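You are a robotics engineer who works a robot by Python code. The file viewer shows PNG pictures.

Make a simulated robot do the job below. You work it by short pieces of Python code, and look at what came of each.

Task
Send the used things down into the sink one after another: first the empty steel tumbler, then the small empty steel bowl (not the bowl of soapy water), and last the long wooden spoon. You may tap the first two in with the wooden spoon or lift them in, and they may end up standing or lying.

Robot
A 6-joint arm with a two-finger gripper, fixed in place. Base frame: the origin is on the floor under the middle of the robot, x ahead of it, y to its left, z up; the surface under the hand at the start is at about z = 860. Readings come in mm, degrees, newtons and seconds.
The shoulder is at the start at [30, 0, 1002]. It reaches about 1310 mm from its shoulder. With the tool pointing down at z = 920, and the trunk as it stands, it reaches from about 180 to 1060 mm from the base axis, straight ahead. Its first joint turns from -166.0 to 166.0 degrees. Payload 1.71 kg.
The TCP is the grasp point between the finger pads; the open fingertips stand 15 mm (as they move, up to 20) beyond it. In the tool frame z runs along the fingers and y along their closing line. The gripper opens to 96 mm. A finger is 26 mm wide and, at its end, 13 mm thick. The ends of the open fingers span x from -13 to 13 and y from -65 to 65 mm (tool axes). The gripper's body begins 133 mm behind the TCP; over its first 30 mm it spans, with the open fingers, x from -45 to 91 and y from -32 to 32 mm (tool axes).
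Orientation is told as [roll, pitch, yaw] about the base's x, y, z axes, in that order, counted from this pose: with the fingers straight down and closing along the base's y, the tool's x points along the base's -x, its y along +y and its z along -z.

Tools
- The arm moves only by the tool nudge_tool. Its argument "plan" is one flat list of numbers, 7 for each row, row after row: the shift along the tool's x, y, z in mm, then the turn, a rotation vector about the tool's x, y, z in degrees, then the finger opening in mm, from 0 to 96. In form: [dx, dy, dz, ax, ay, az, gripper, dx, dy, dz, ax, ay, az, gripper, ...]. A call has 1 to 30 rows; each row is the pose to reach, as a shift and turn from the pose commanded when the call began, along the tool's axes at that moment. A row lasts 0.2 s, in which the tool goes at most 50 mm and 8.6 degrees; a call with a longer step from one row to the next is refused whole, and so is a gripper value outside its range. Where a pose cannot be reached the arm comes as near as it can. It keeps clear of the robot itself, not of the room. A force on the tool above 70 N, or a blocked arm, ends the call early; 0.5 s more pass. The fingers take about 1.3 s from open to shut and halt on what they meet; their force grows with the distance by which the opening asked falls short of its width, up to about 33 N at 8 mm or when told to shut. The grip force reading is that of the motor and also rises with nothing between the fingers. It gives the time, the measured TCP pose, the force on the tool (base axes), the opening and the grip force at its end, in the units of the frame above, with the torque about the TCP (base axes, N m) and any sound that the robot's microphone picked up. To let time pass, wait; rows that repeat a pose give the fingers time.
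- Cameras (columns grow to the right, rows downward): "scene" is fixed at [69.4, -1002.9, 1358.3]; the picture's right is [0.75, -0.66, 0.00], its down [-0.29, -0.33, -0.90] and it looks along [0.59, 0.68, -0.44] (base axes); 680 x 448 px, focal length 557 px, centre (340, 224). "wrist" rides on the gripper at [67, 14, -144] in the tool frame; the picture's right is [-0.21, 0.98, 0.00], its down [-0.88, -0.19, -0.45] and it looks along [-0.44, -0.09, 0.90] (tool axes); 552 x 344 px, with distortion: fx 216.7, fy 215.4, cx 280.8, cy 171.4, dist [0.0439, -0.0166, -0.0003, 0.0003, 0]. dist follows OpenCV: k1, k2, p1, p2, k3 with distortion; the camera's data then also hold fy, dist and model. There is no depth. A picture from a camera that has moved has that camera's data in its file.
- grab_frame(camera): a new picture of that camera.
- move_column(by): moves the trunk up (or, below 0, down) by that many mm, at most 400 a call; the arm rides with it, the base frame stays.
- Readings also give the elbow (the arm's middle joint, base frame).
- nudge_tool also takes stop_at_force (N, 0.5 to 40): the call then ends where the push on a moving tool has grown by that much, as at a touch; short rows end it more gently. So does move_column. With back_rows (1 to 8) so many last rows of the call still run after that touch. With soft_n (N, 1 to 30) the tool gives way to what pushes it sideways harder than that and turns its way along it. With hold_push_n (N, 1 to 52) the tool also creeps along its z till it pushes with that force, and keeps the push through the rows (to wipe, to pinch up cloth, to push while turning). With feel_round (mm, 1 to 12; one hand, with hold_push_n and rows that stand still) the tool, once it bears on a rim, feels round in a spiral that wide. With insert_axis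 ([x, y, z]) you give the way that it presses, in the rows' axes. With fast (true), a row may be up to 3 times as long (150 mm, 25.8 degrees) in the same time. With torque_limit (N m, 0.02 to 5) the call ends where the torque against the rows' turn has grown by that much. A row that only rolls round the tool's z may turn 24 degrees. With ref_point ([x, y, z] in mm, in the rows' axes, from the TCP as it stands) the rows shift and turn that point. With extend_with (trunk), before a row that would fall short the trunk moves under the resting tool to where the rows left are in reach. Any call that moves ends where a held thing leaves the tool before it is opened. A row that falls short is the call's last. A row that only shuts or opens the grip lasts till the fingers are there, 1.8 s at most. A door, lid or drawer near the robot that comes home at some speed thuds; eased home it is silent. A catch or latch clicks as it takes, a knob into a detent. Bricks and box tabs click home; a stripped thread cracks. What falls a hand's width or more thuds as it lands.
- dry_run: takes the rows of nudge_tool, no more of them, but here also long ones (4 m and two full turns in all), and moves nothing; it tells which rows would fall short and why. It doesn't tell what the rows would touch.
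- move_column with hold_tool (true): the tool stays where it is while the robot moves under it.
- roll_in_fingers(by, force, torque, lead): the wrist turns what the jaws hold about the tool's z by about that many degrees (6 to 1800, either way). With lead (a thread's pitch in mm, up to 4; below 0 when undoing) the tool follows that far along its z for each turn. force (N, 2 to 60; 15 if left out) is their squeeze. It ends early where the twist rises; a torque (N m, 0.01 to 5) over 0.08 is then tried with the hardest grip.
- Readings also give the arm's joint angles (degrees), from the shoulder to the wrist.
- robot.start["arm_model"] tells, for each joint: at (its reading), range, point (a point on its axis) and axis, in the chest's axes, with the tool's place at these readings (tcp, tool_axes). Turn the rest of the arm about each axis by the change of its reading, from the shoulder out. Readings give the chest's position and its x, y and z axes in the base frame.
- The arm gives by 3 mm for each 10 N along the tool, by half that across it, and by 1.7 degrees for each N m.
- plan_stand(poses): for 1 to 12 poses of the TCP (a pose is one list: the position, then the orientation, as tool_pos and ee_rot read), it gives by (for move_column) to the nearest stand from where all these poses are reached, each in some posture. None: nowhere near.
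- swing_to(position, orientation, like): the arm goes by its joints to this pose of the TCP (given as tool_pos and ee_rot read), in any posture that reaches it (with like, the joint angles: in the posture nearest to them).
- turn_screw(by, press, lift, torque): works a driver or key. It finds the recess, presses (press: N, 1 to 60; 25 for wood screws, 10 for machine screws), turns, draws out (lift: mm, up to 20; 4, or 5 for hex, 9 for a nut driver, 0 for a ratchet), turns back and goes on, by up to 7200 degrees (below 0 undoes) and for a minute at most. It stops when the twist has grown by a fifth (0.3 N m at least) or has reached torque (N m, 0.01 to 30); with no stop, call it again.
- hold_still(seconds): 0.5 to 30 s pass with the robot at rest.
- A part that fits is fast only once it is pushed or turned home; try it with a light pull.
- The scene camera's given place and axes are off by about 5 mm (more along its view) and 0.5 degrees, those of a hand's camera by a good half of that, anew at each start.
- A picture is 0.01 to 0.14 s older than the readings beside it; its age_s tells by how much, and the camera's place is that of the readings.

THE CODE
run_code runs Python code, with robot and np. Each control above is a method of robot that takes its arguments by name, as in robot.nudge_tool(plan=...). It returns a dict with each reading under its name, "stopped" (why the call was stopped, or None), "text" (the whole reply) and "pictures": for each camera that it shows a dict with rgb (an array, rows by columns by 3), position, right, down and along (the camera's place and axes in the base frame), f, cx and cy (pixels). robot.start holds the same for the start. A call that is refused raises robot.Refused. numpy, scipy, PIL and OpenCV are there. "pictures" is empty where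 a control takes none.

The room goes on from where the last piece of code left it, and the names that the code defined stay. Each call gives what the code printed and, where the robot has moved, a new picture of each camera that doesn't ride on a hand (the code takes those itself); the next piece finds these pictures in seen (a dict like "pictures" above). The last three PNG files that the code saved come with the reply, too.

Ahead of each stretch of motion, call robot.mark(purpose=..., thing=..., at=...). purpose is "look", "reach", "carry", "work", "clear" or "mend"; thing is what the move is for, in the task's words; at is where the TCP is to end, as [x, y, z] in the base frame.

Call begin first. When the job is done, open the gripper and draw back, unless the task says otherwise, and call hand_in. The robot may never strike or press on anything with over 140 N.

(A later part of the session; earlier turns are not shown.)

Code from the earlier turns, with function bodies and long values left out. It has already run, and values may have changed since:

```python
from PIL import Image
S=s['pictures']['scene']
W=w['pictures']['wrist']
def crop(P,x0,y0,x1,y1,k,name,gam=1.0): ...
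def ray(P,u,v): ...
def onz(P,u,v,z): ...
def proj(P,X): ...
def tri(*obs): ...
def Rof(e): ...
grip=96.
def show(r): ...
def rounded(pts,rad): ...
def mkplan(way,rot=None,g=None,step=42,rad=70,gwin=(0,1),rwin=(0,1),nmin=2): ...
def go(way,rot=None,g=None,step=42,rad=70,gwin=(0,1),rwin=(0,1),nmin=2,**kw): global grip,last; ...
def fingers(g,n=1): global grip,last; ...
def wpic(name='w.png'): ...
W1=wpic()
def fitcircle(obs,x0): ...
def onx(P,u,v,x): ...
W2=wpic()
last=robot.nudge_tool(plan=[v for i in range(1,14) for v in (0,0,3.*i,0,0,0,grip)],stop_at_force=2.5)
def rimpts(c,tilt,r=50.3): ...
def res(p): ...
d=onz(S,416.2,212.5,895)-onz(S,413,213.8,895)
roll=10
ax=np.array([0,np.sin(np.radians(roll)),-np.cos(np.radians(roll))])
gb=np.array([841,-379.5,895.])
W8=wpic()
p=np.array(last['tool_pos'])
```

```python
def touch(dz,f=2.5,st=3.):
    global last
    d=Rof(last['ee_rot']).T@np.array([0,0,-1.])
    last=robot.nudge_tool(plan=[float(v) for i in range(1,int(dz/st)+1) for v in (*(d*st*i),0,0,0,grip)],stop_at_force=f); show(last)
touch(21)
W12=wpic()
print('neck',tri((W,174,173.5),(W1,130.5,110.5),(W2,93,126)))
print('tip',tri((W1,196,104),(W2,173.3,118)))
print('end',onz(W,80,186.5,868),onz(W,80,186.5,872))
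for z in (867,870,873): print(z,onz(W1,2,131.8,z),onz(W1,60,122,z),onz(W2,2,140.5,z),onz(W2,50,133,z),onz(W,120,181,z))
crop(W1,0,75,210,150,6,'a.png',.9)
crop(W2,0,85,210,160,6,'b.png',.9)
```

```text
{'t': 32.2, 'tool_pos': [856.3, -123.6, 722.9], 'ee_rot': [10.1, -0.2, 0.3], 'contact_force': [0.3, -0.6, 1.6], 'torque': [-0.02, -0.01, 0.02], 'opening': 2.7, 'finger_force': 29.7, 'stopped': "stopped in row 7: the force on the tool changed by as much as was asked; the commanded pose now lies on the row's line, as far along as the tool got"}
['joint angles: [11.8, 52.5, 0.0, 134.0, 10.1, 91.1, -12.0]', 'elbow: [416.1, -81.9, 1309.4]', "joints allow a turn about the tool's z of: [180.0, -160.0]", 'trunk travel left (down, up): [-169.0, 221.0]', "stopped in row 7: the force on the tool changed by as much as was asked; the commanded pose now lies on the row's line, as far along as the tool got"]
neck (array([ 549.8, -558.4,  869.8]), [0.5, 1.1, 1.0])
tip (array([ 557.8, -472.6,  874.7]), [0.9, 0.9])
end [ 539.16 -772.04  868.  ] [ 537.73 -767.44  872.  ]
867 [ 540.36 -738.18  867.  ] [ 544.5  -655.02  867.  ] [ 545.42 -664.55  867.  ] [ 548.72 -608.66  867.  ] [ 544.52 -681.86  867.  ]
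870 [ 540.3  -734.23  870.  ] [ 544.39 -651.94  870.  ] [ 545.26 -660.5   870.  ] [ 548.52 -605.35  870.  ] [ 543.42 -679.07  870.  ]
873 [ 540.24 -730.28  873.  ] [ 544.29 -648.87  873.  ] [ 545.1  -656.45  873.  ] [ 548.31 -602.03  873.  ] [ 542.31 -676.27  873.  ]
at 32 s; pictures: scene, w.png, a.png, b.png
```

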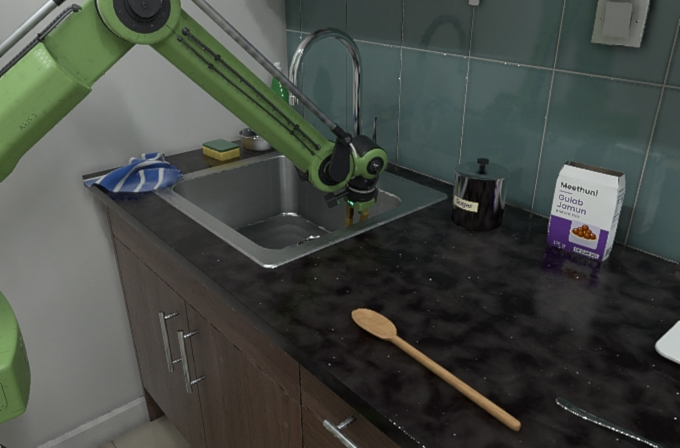

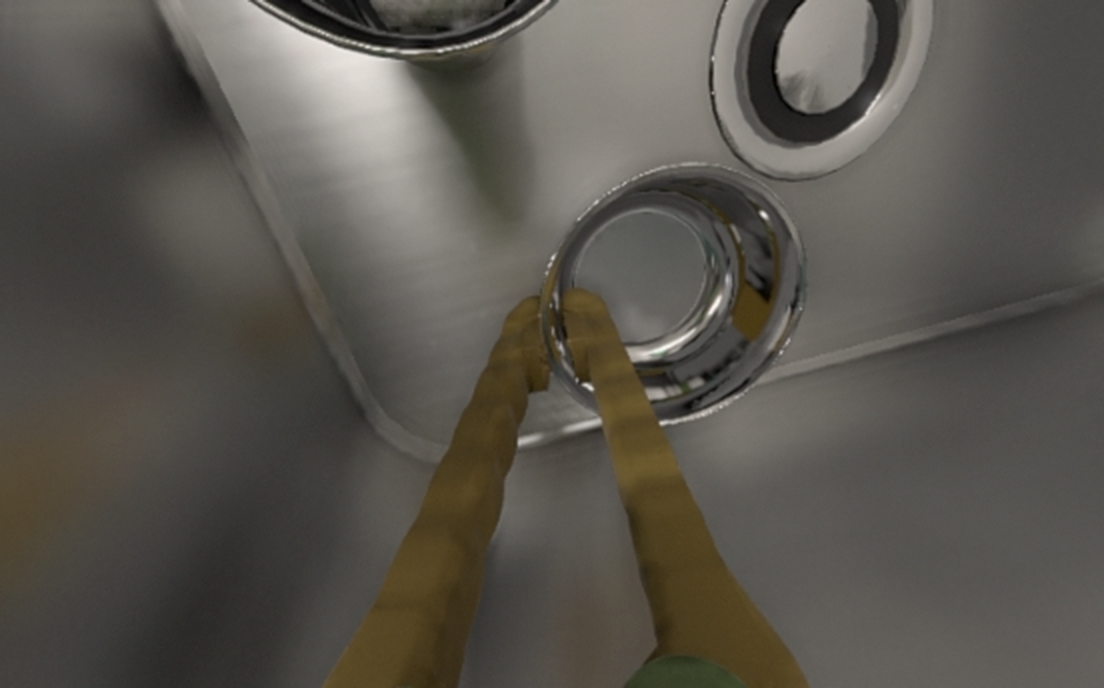

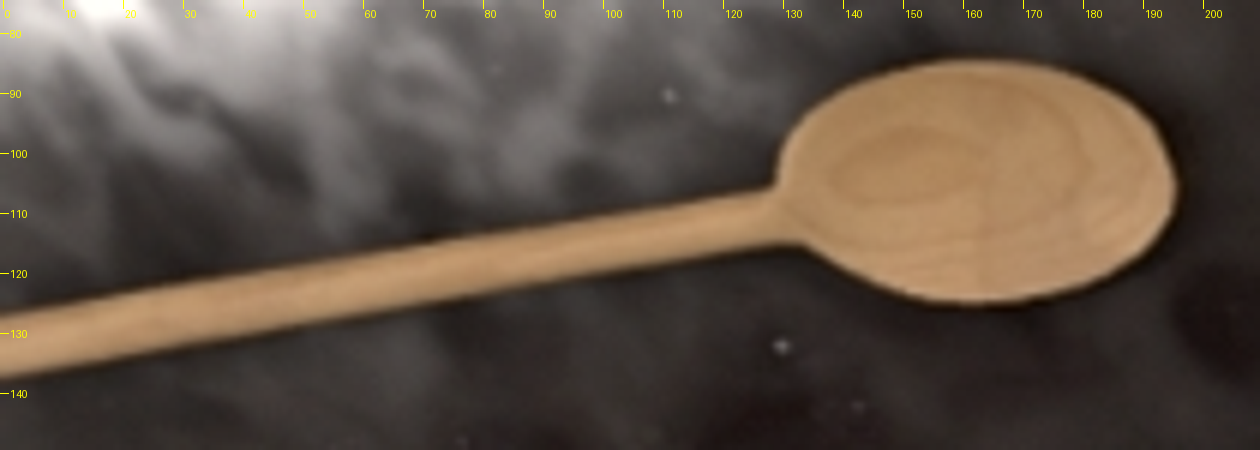

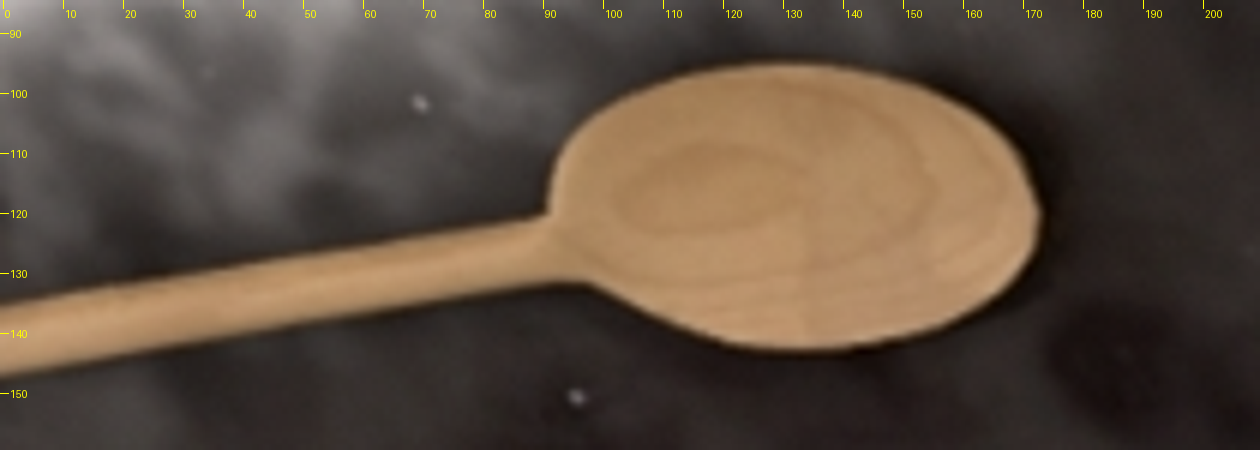

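```python
robot.mark(purpose='clear',thing='small empty steel bowl',at=[856,-124,723])
fingers(34)
gs=np.array([547.5,-612,881.])
robot.mark(purpose='reach',thing='long wooden spoon',at=list(gs))
go([[856,-142,965],[547.5,-612,965],[547.5,-612,918]],rot=[0,0,-93.3],rwin=(0.24,0.94),rad=80,step=44)
W13=wpic()
```

```text
{'t': 33.1, 'tool_pos': [856.4, -124.5, 723.6], 'ee_rot': [10.1, -0.1, 0.3], 'contact_force': [0.9, -0.7, -0.9], 'torque': [-0.03, -0.01, 0.01], 'opening': 34.0, 'finger_force': 0.1, 'stopped': None}
['mean force: [-0.37, -0.26, 0.21]', 'joint angles: [11.8, 52.6, 0.0, 133.9, 10.1, 91.1, -12.0]', 'elbow: [416.4, -82.2, 1306.3]', "joints allow a turn about the tool's z of: [180.0, -160.0]", 'trunk travel left (down, up): [-169.0, 221.0]']
{'t': 37.8, 'tool_pos': [547.3, -610.2, 919.4], 'ee_rot': [0.1, -0.4, -93.5], 'contact_force': [0.1, 0.1, -0.6], 'torque': [-0.01, 0.03, 0.01], 'opening': 34.0, 'finger_force': 0.2, 'stopped': None}
['joint angles: [50.6, 35.1, 0.0, 119.9, 0.5, 89.1, 42.8]', 'elbow: [208.0, -220.5, 1409.6]', "joints allow a turn about the tool's z of: [120.0, -210.0]", 'trunk travel left (down, up): [-169.0, 221.0]']
at 38 s; pictures: scene, w.png
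```

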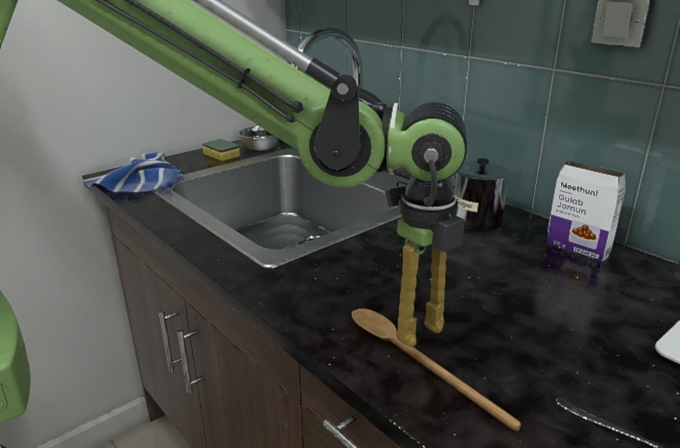

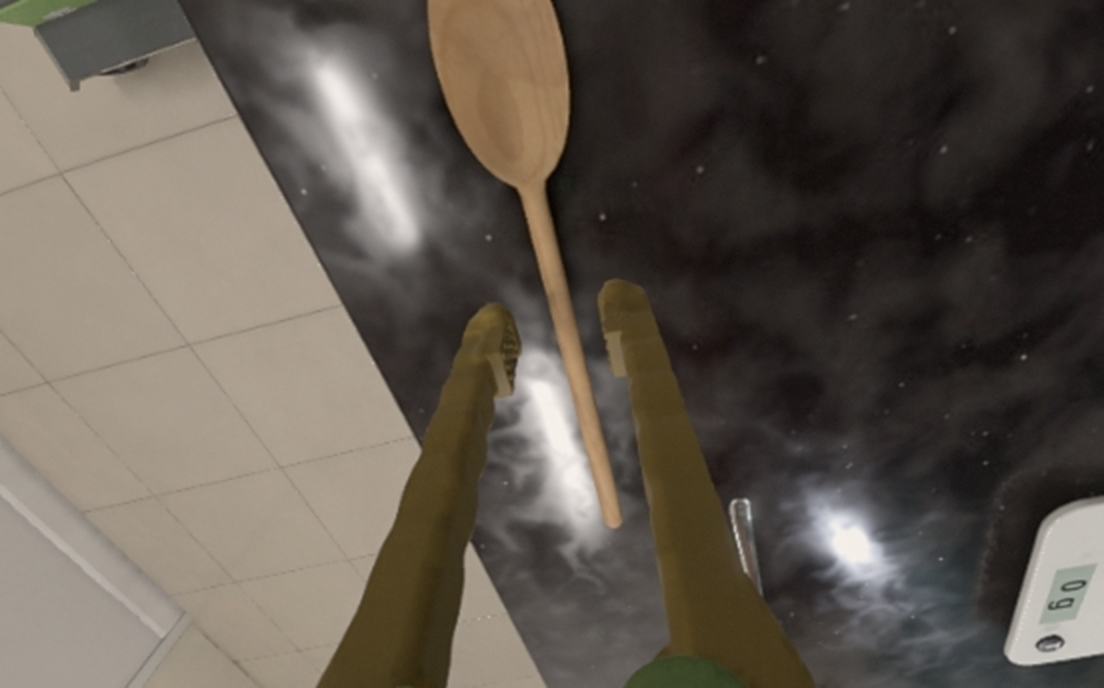

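```python
a=onz(W13,266,97,869); b=onz(W13,305.5,258,868); print(a,b)
xg=np.interp(-611,[b[1],a[1]],[b[0],a[0]])+2; print(xg)
xg=float(np.clip(xg,544,551))
go([[xg,-611,881.5]],rot=[0,0,-93.3],step=12)
if abs(last['contact_force'][2])<6: fingers(0,2)
W14=wpic()
```

```text
[ 545.63 -565.12  869.  ] [ 535.75 -767.17  868.  ]
545.3843907743969
{'t': 39.5, 'tool_pos': [544.3, -611.0, 882.6], 'ee_rot': [-0.1, 0.2, -93.4], 'contact_force': [-0.6, 0.6, -0.8], 'torque': [0.02, 0.04, 0.02], 'opening': 34.0, 'finger_force': 0.0, 'stopped': None}
['joint angles: [50.9, 37.6, 0.0, 123.6, 0.8, 89.7, 42.5]', 'elbow: [222.1, -235.5, 1399.2]', "joints allow a turn about the tool's z of: [130.0, -210.0]", 'trunk travel left (down, up): [-169.0, 221.0]']
{'t': 40.9, 'tool_pos': [543.9, -611.0, 882.6], 'ee_rot': [-0.2, 0.2, -93.4], 'contact_force': [-0.7, 0.4, -0.2], 'torque': [0.0, -0.08, 0.02], 'opening': 10.9, 'finger_force': 33.1, 'stopped': None}
['mean force: [-0.02, 0.07, 0.08]', 'joint angles: [50.9, 37.6, 0.0, 123.6, 0.7, 89.8, 42.5]', 'elbow: [224.2, -237.8, 1395.9]', "joints allow a turn about the tool's z of: [130.0, -210.0]", 'trunk travel left (down, up): [-169.0, 221.0]']
at 41 s; pictures: scene, w.png
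```

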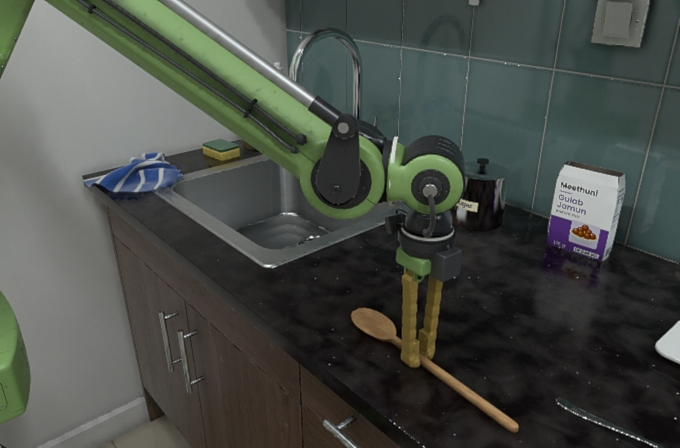

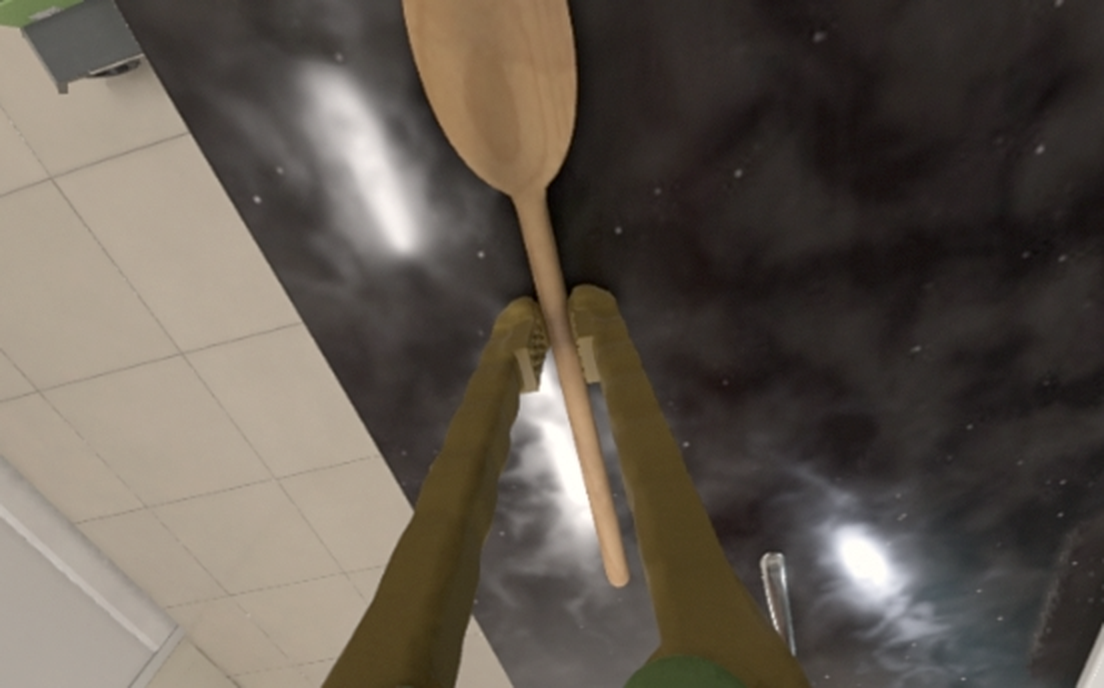

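```python
robot.mark(purpose='carry',thing='long wooden spoon',at=[650,35,712])
go([[544,-611,932],[650,35,932],[650,35,728]],rot=[0,0,-93.3],step=32,rad=60)
W15=wpic()
```

```text
{'t': 47.4, 'tool_pos': [648.2, 33.6, 728.0], 'ee_rot': [0.0, 0.2, -93.1], 'contact_force': [-0.1, 0.3, -1.3], 'torque': [0.0, -0.02, -0.02], 'opening': 10.9, 'finger_force': 32.7, 'stopped': None}
['joint angles: [-3.1, 36.6, 0.0, 153.5, 0.2, 89.1, 96.1]', 'elbow: [325.1, 16.8, 1403.8]', "joints allow a turn about the tool's z of: [70.0, -260.0]", 'trunk travel left (down, up): [-169.0, 221.0]']
at 47 s; pictures: scene, w.png
```

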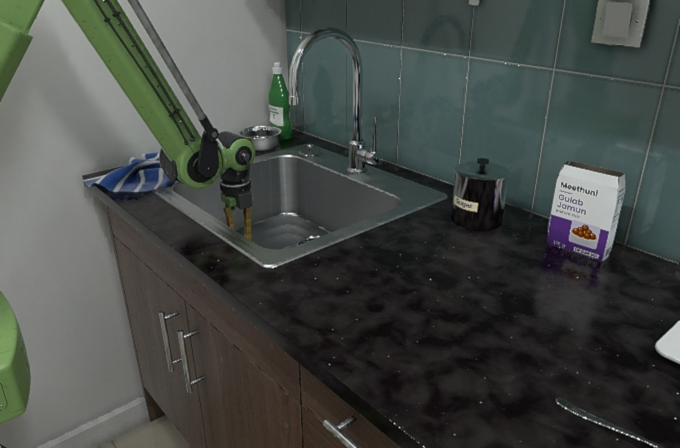

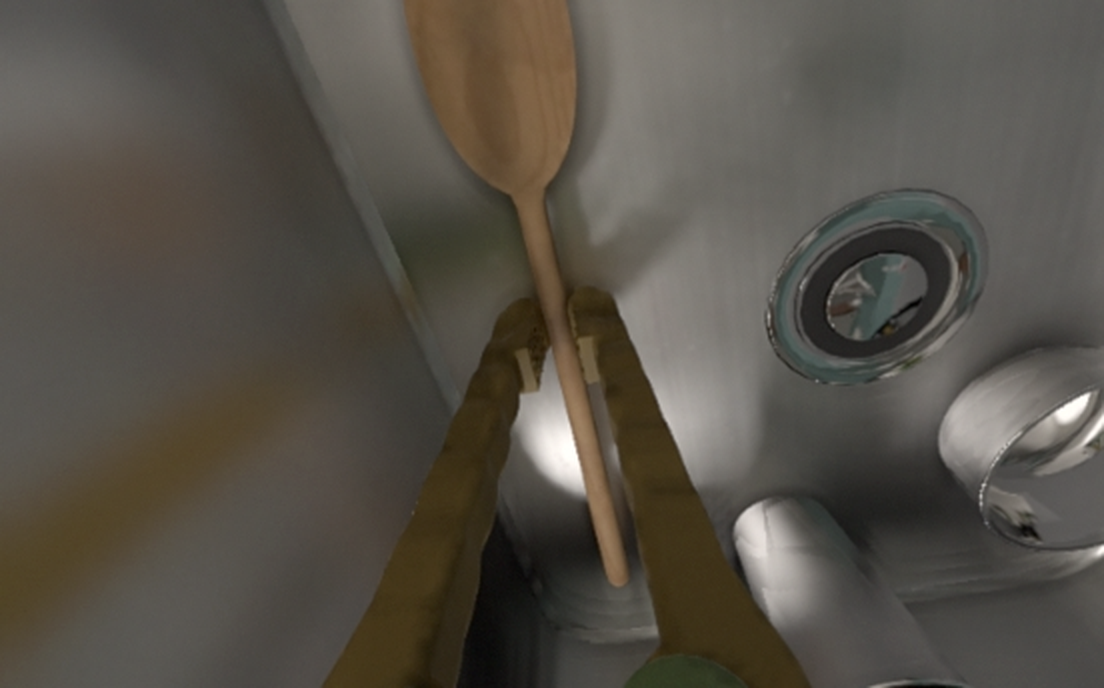

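```python
touch(21,f=2.5,st=2.5)
W16=wpic()
```

```text
{'t': 49.6, 'tool_pos': [649.1, 35.1, 711.9], 'ee_rot': [0.0, 0.3, -93.1], 'contact_force': [0.4, 0.8, 1.5], 'torque': [0.0, 0.01, -0.02], 'opening': 10.9, 'finger_force': 32.9, 'stopped': "stopped in row 8: the force on the tool changed by as much as was asked; the commanded pose now lies on the row's line, as far along as the tool got"}
['joint angles: [-3.2, 38.5, 0.0, 155.2, 0.2, 89.1, 96.1]', 'elbow: [339.6, 16.7, 1390.8]', "joints allow a turn about the tool's z of: [70.0, -260.0]", 'trunk travel left (down, up): [-169.0, 221.0]', "stopped in row 8: the force on the tool changed by as much as was asked; the commanded pose now lies on the row's line, as far along as the tool got"]
at 50 s; pictures: scene, w.png
```

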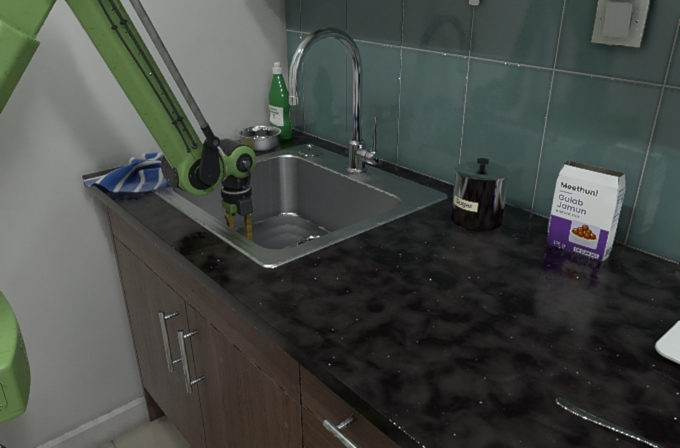

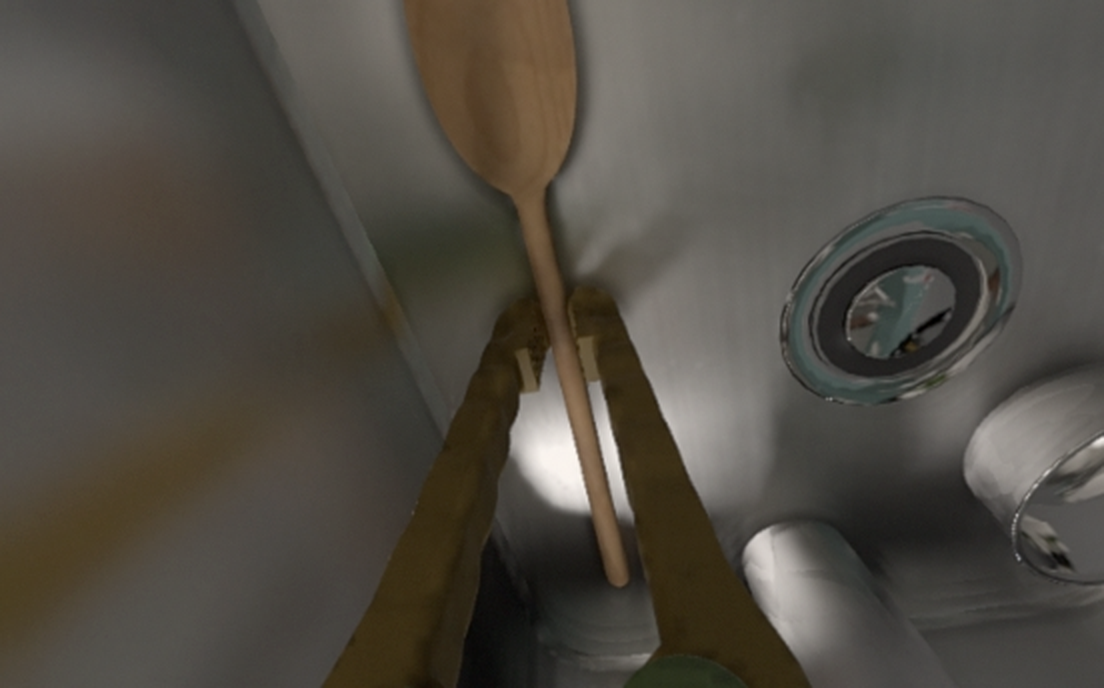

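```python
robot.mark(purpose='clear',thing='long wooden spoon',at=[620,35,1020])
fingers(40)
go([[649,35,880],[620,35,1020]],g=96,gwin=(0.2,1),step=44)
W17=wpic()
F=robot.grab_frame(camera='scene')['pictures']['scene']
Image.fromarray(np.vstack([S['rgb'],F['rgb']])).save('a.png')
```

```text
{'t': 50.5, 'tool_pos': [649.0, 35.0, 711.7], 'ee_rot': [-0.1, 0.3, -93.1], 'contact_force': [0.1, -0.3, -0.9], 'torque': [-0.02, 0.01, 0.02], 'opening': 40.4, 'finger_force': 0.1, 'stopped': None}
['mean force: [0.02, 0.25, 0.29]', 'joint angles: [-3.2, 38.6, 0.0, 155.2, 0.2, 89.1, 96.1]', 'elbow: [339.6, 16.7, 1390.8]', "joints allow a turn about the tool's z of: [70.0, -260.0]", 'trunk travel left (down, up): [-169.0, 221.0]']
{'t': 53.0, 'tool_pos': [617.8, 37.4, 1022.0], 'ee_rot': [0.3, 0.0, -92.9], 'contact_force': [0.0, 0.7, 0.0], 'torque': [-0.01, 0.02, -0.04], 'opening': 95.7, 'finger_force': 0.0, 'stopped': None}
['joint angles: [-3.7, 6.9, 0.0, 117.8, -0.1, 88.9, 96.6]', 'elbow: [89.7, 5.6, 1495.1]', "joints allow a turn about the tool's z of: [70.0, -260.0]", 'trunk travel left (down, up): [-169.0, 221.0]']
at 53 s; pictures: scene, w.png, a.png
```

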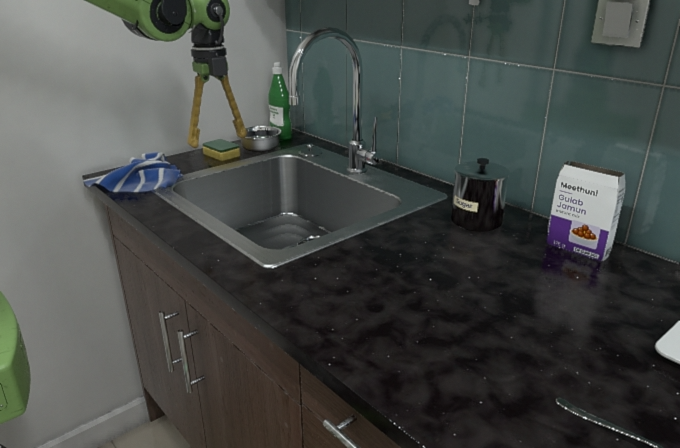

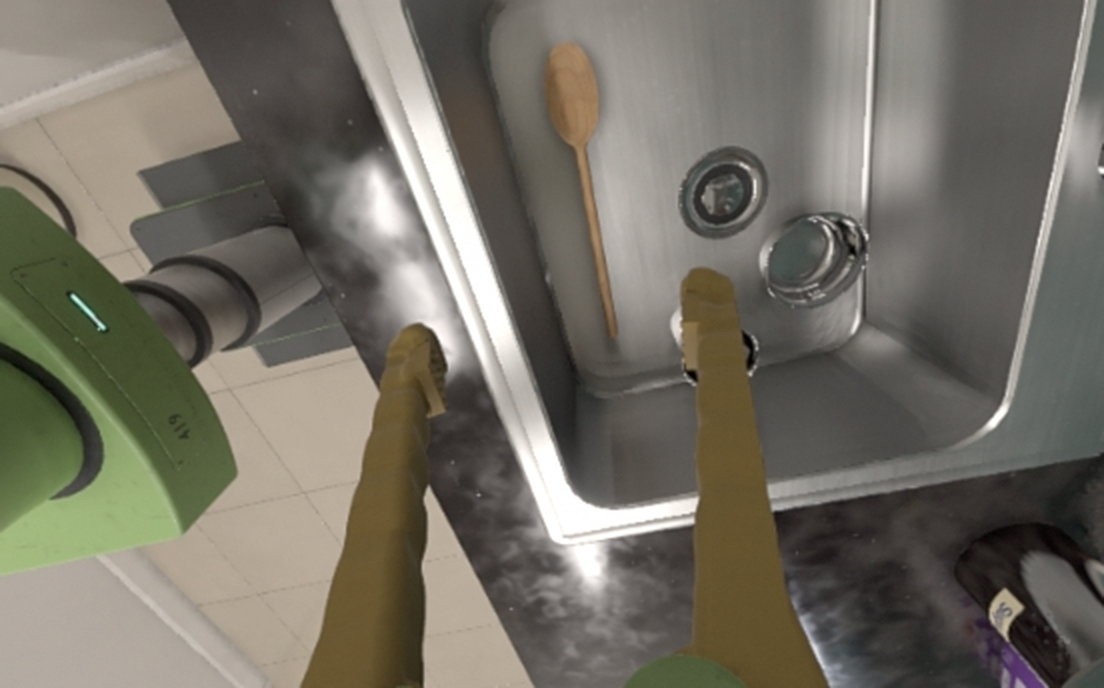

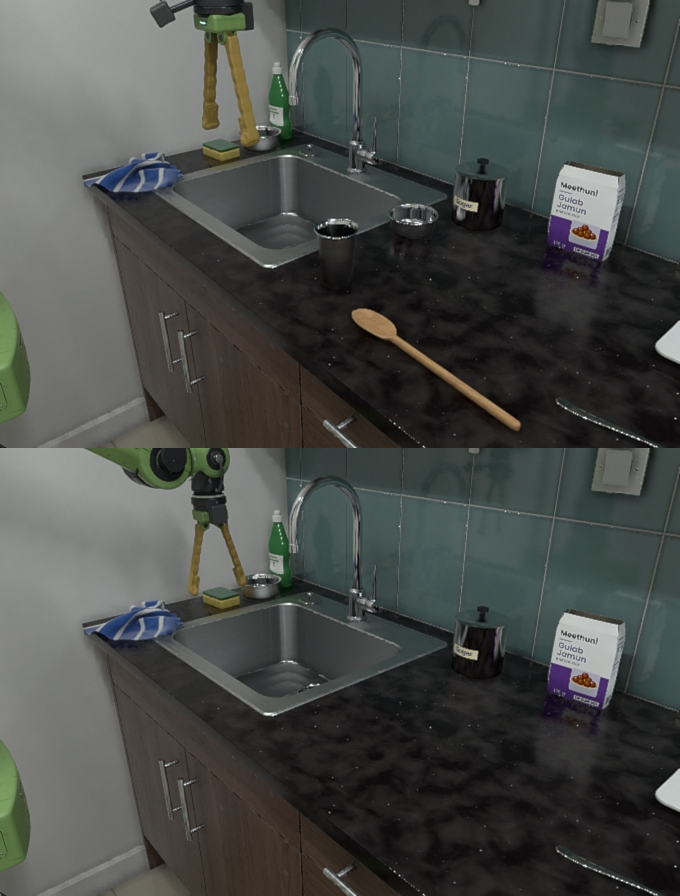

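Request:
hand_in()

```text
Handed in.
```

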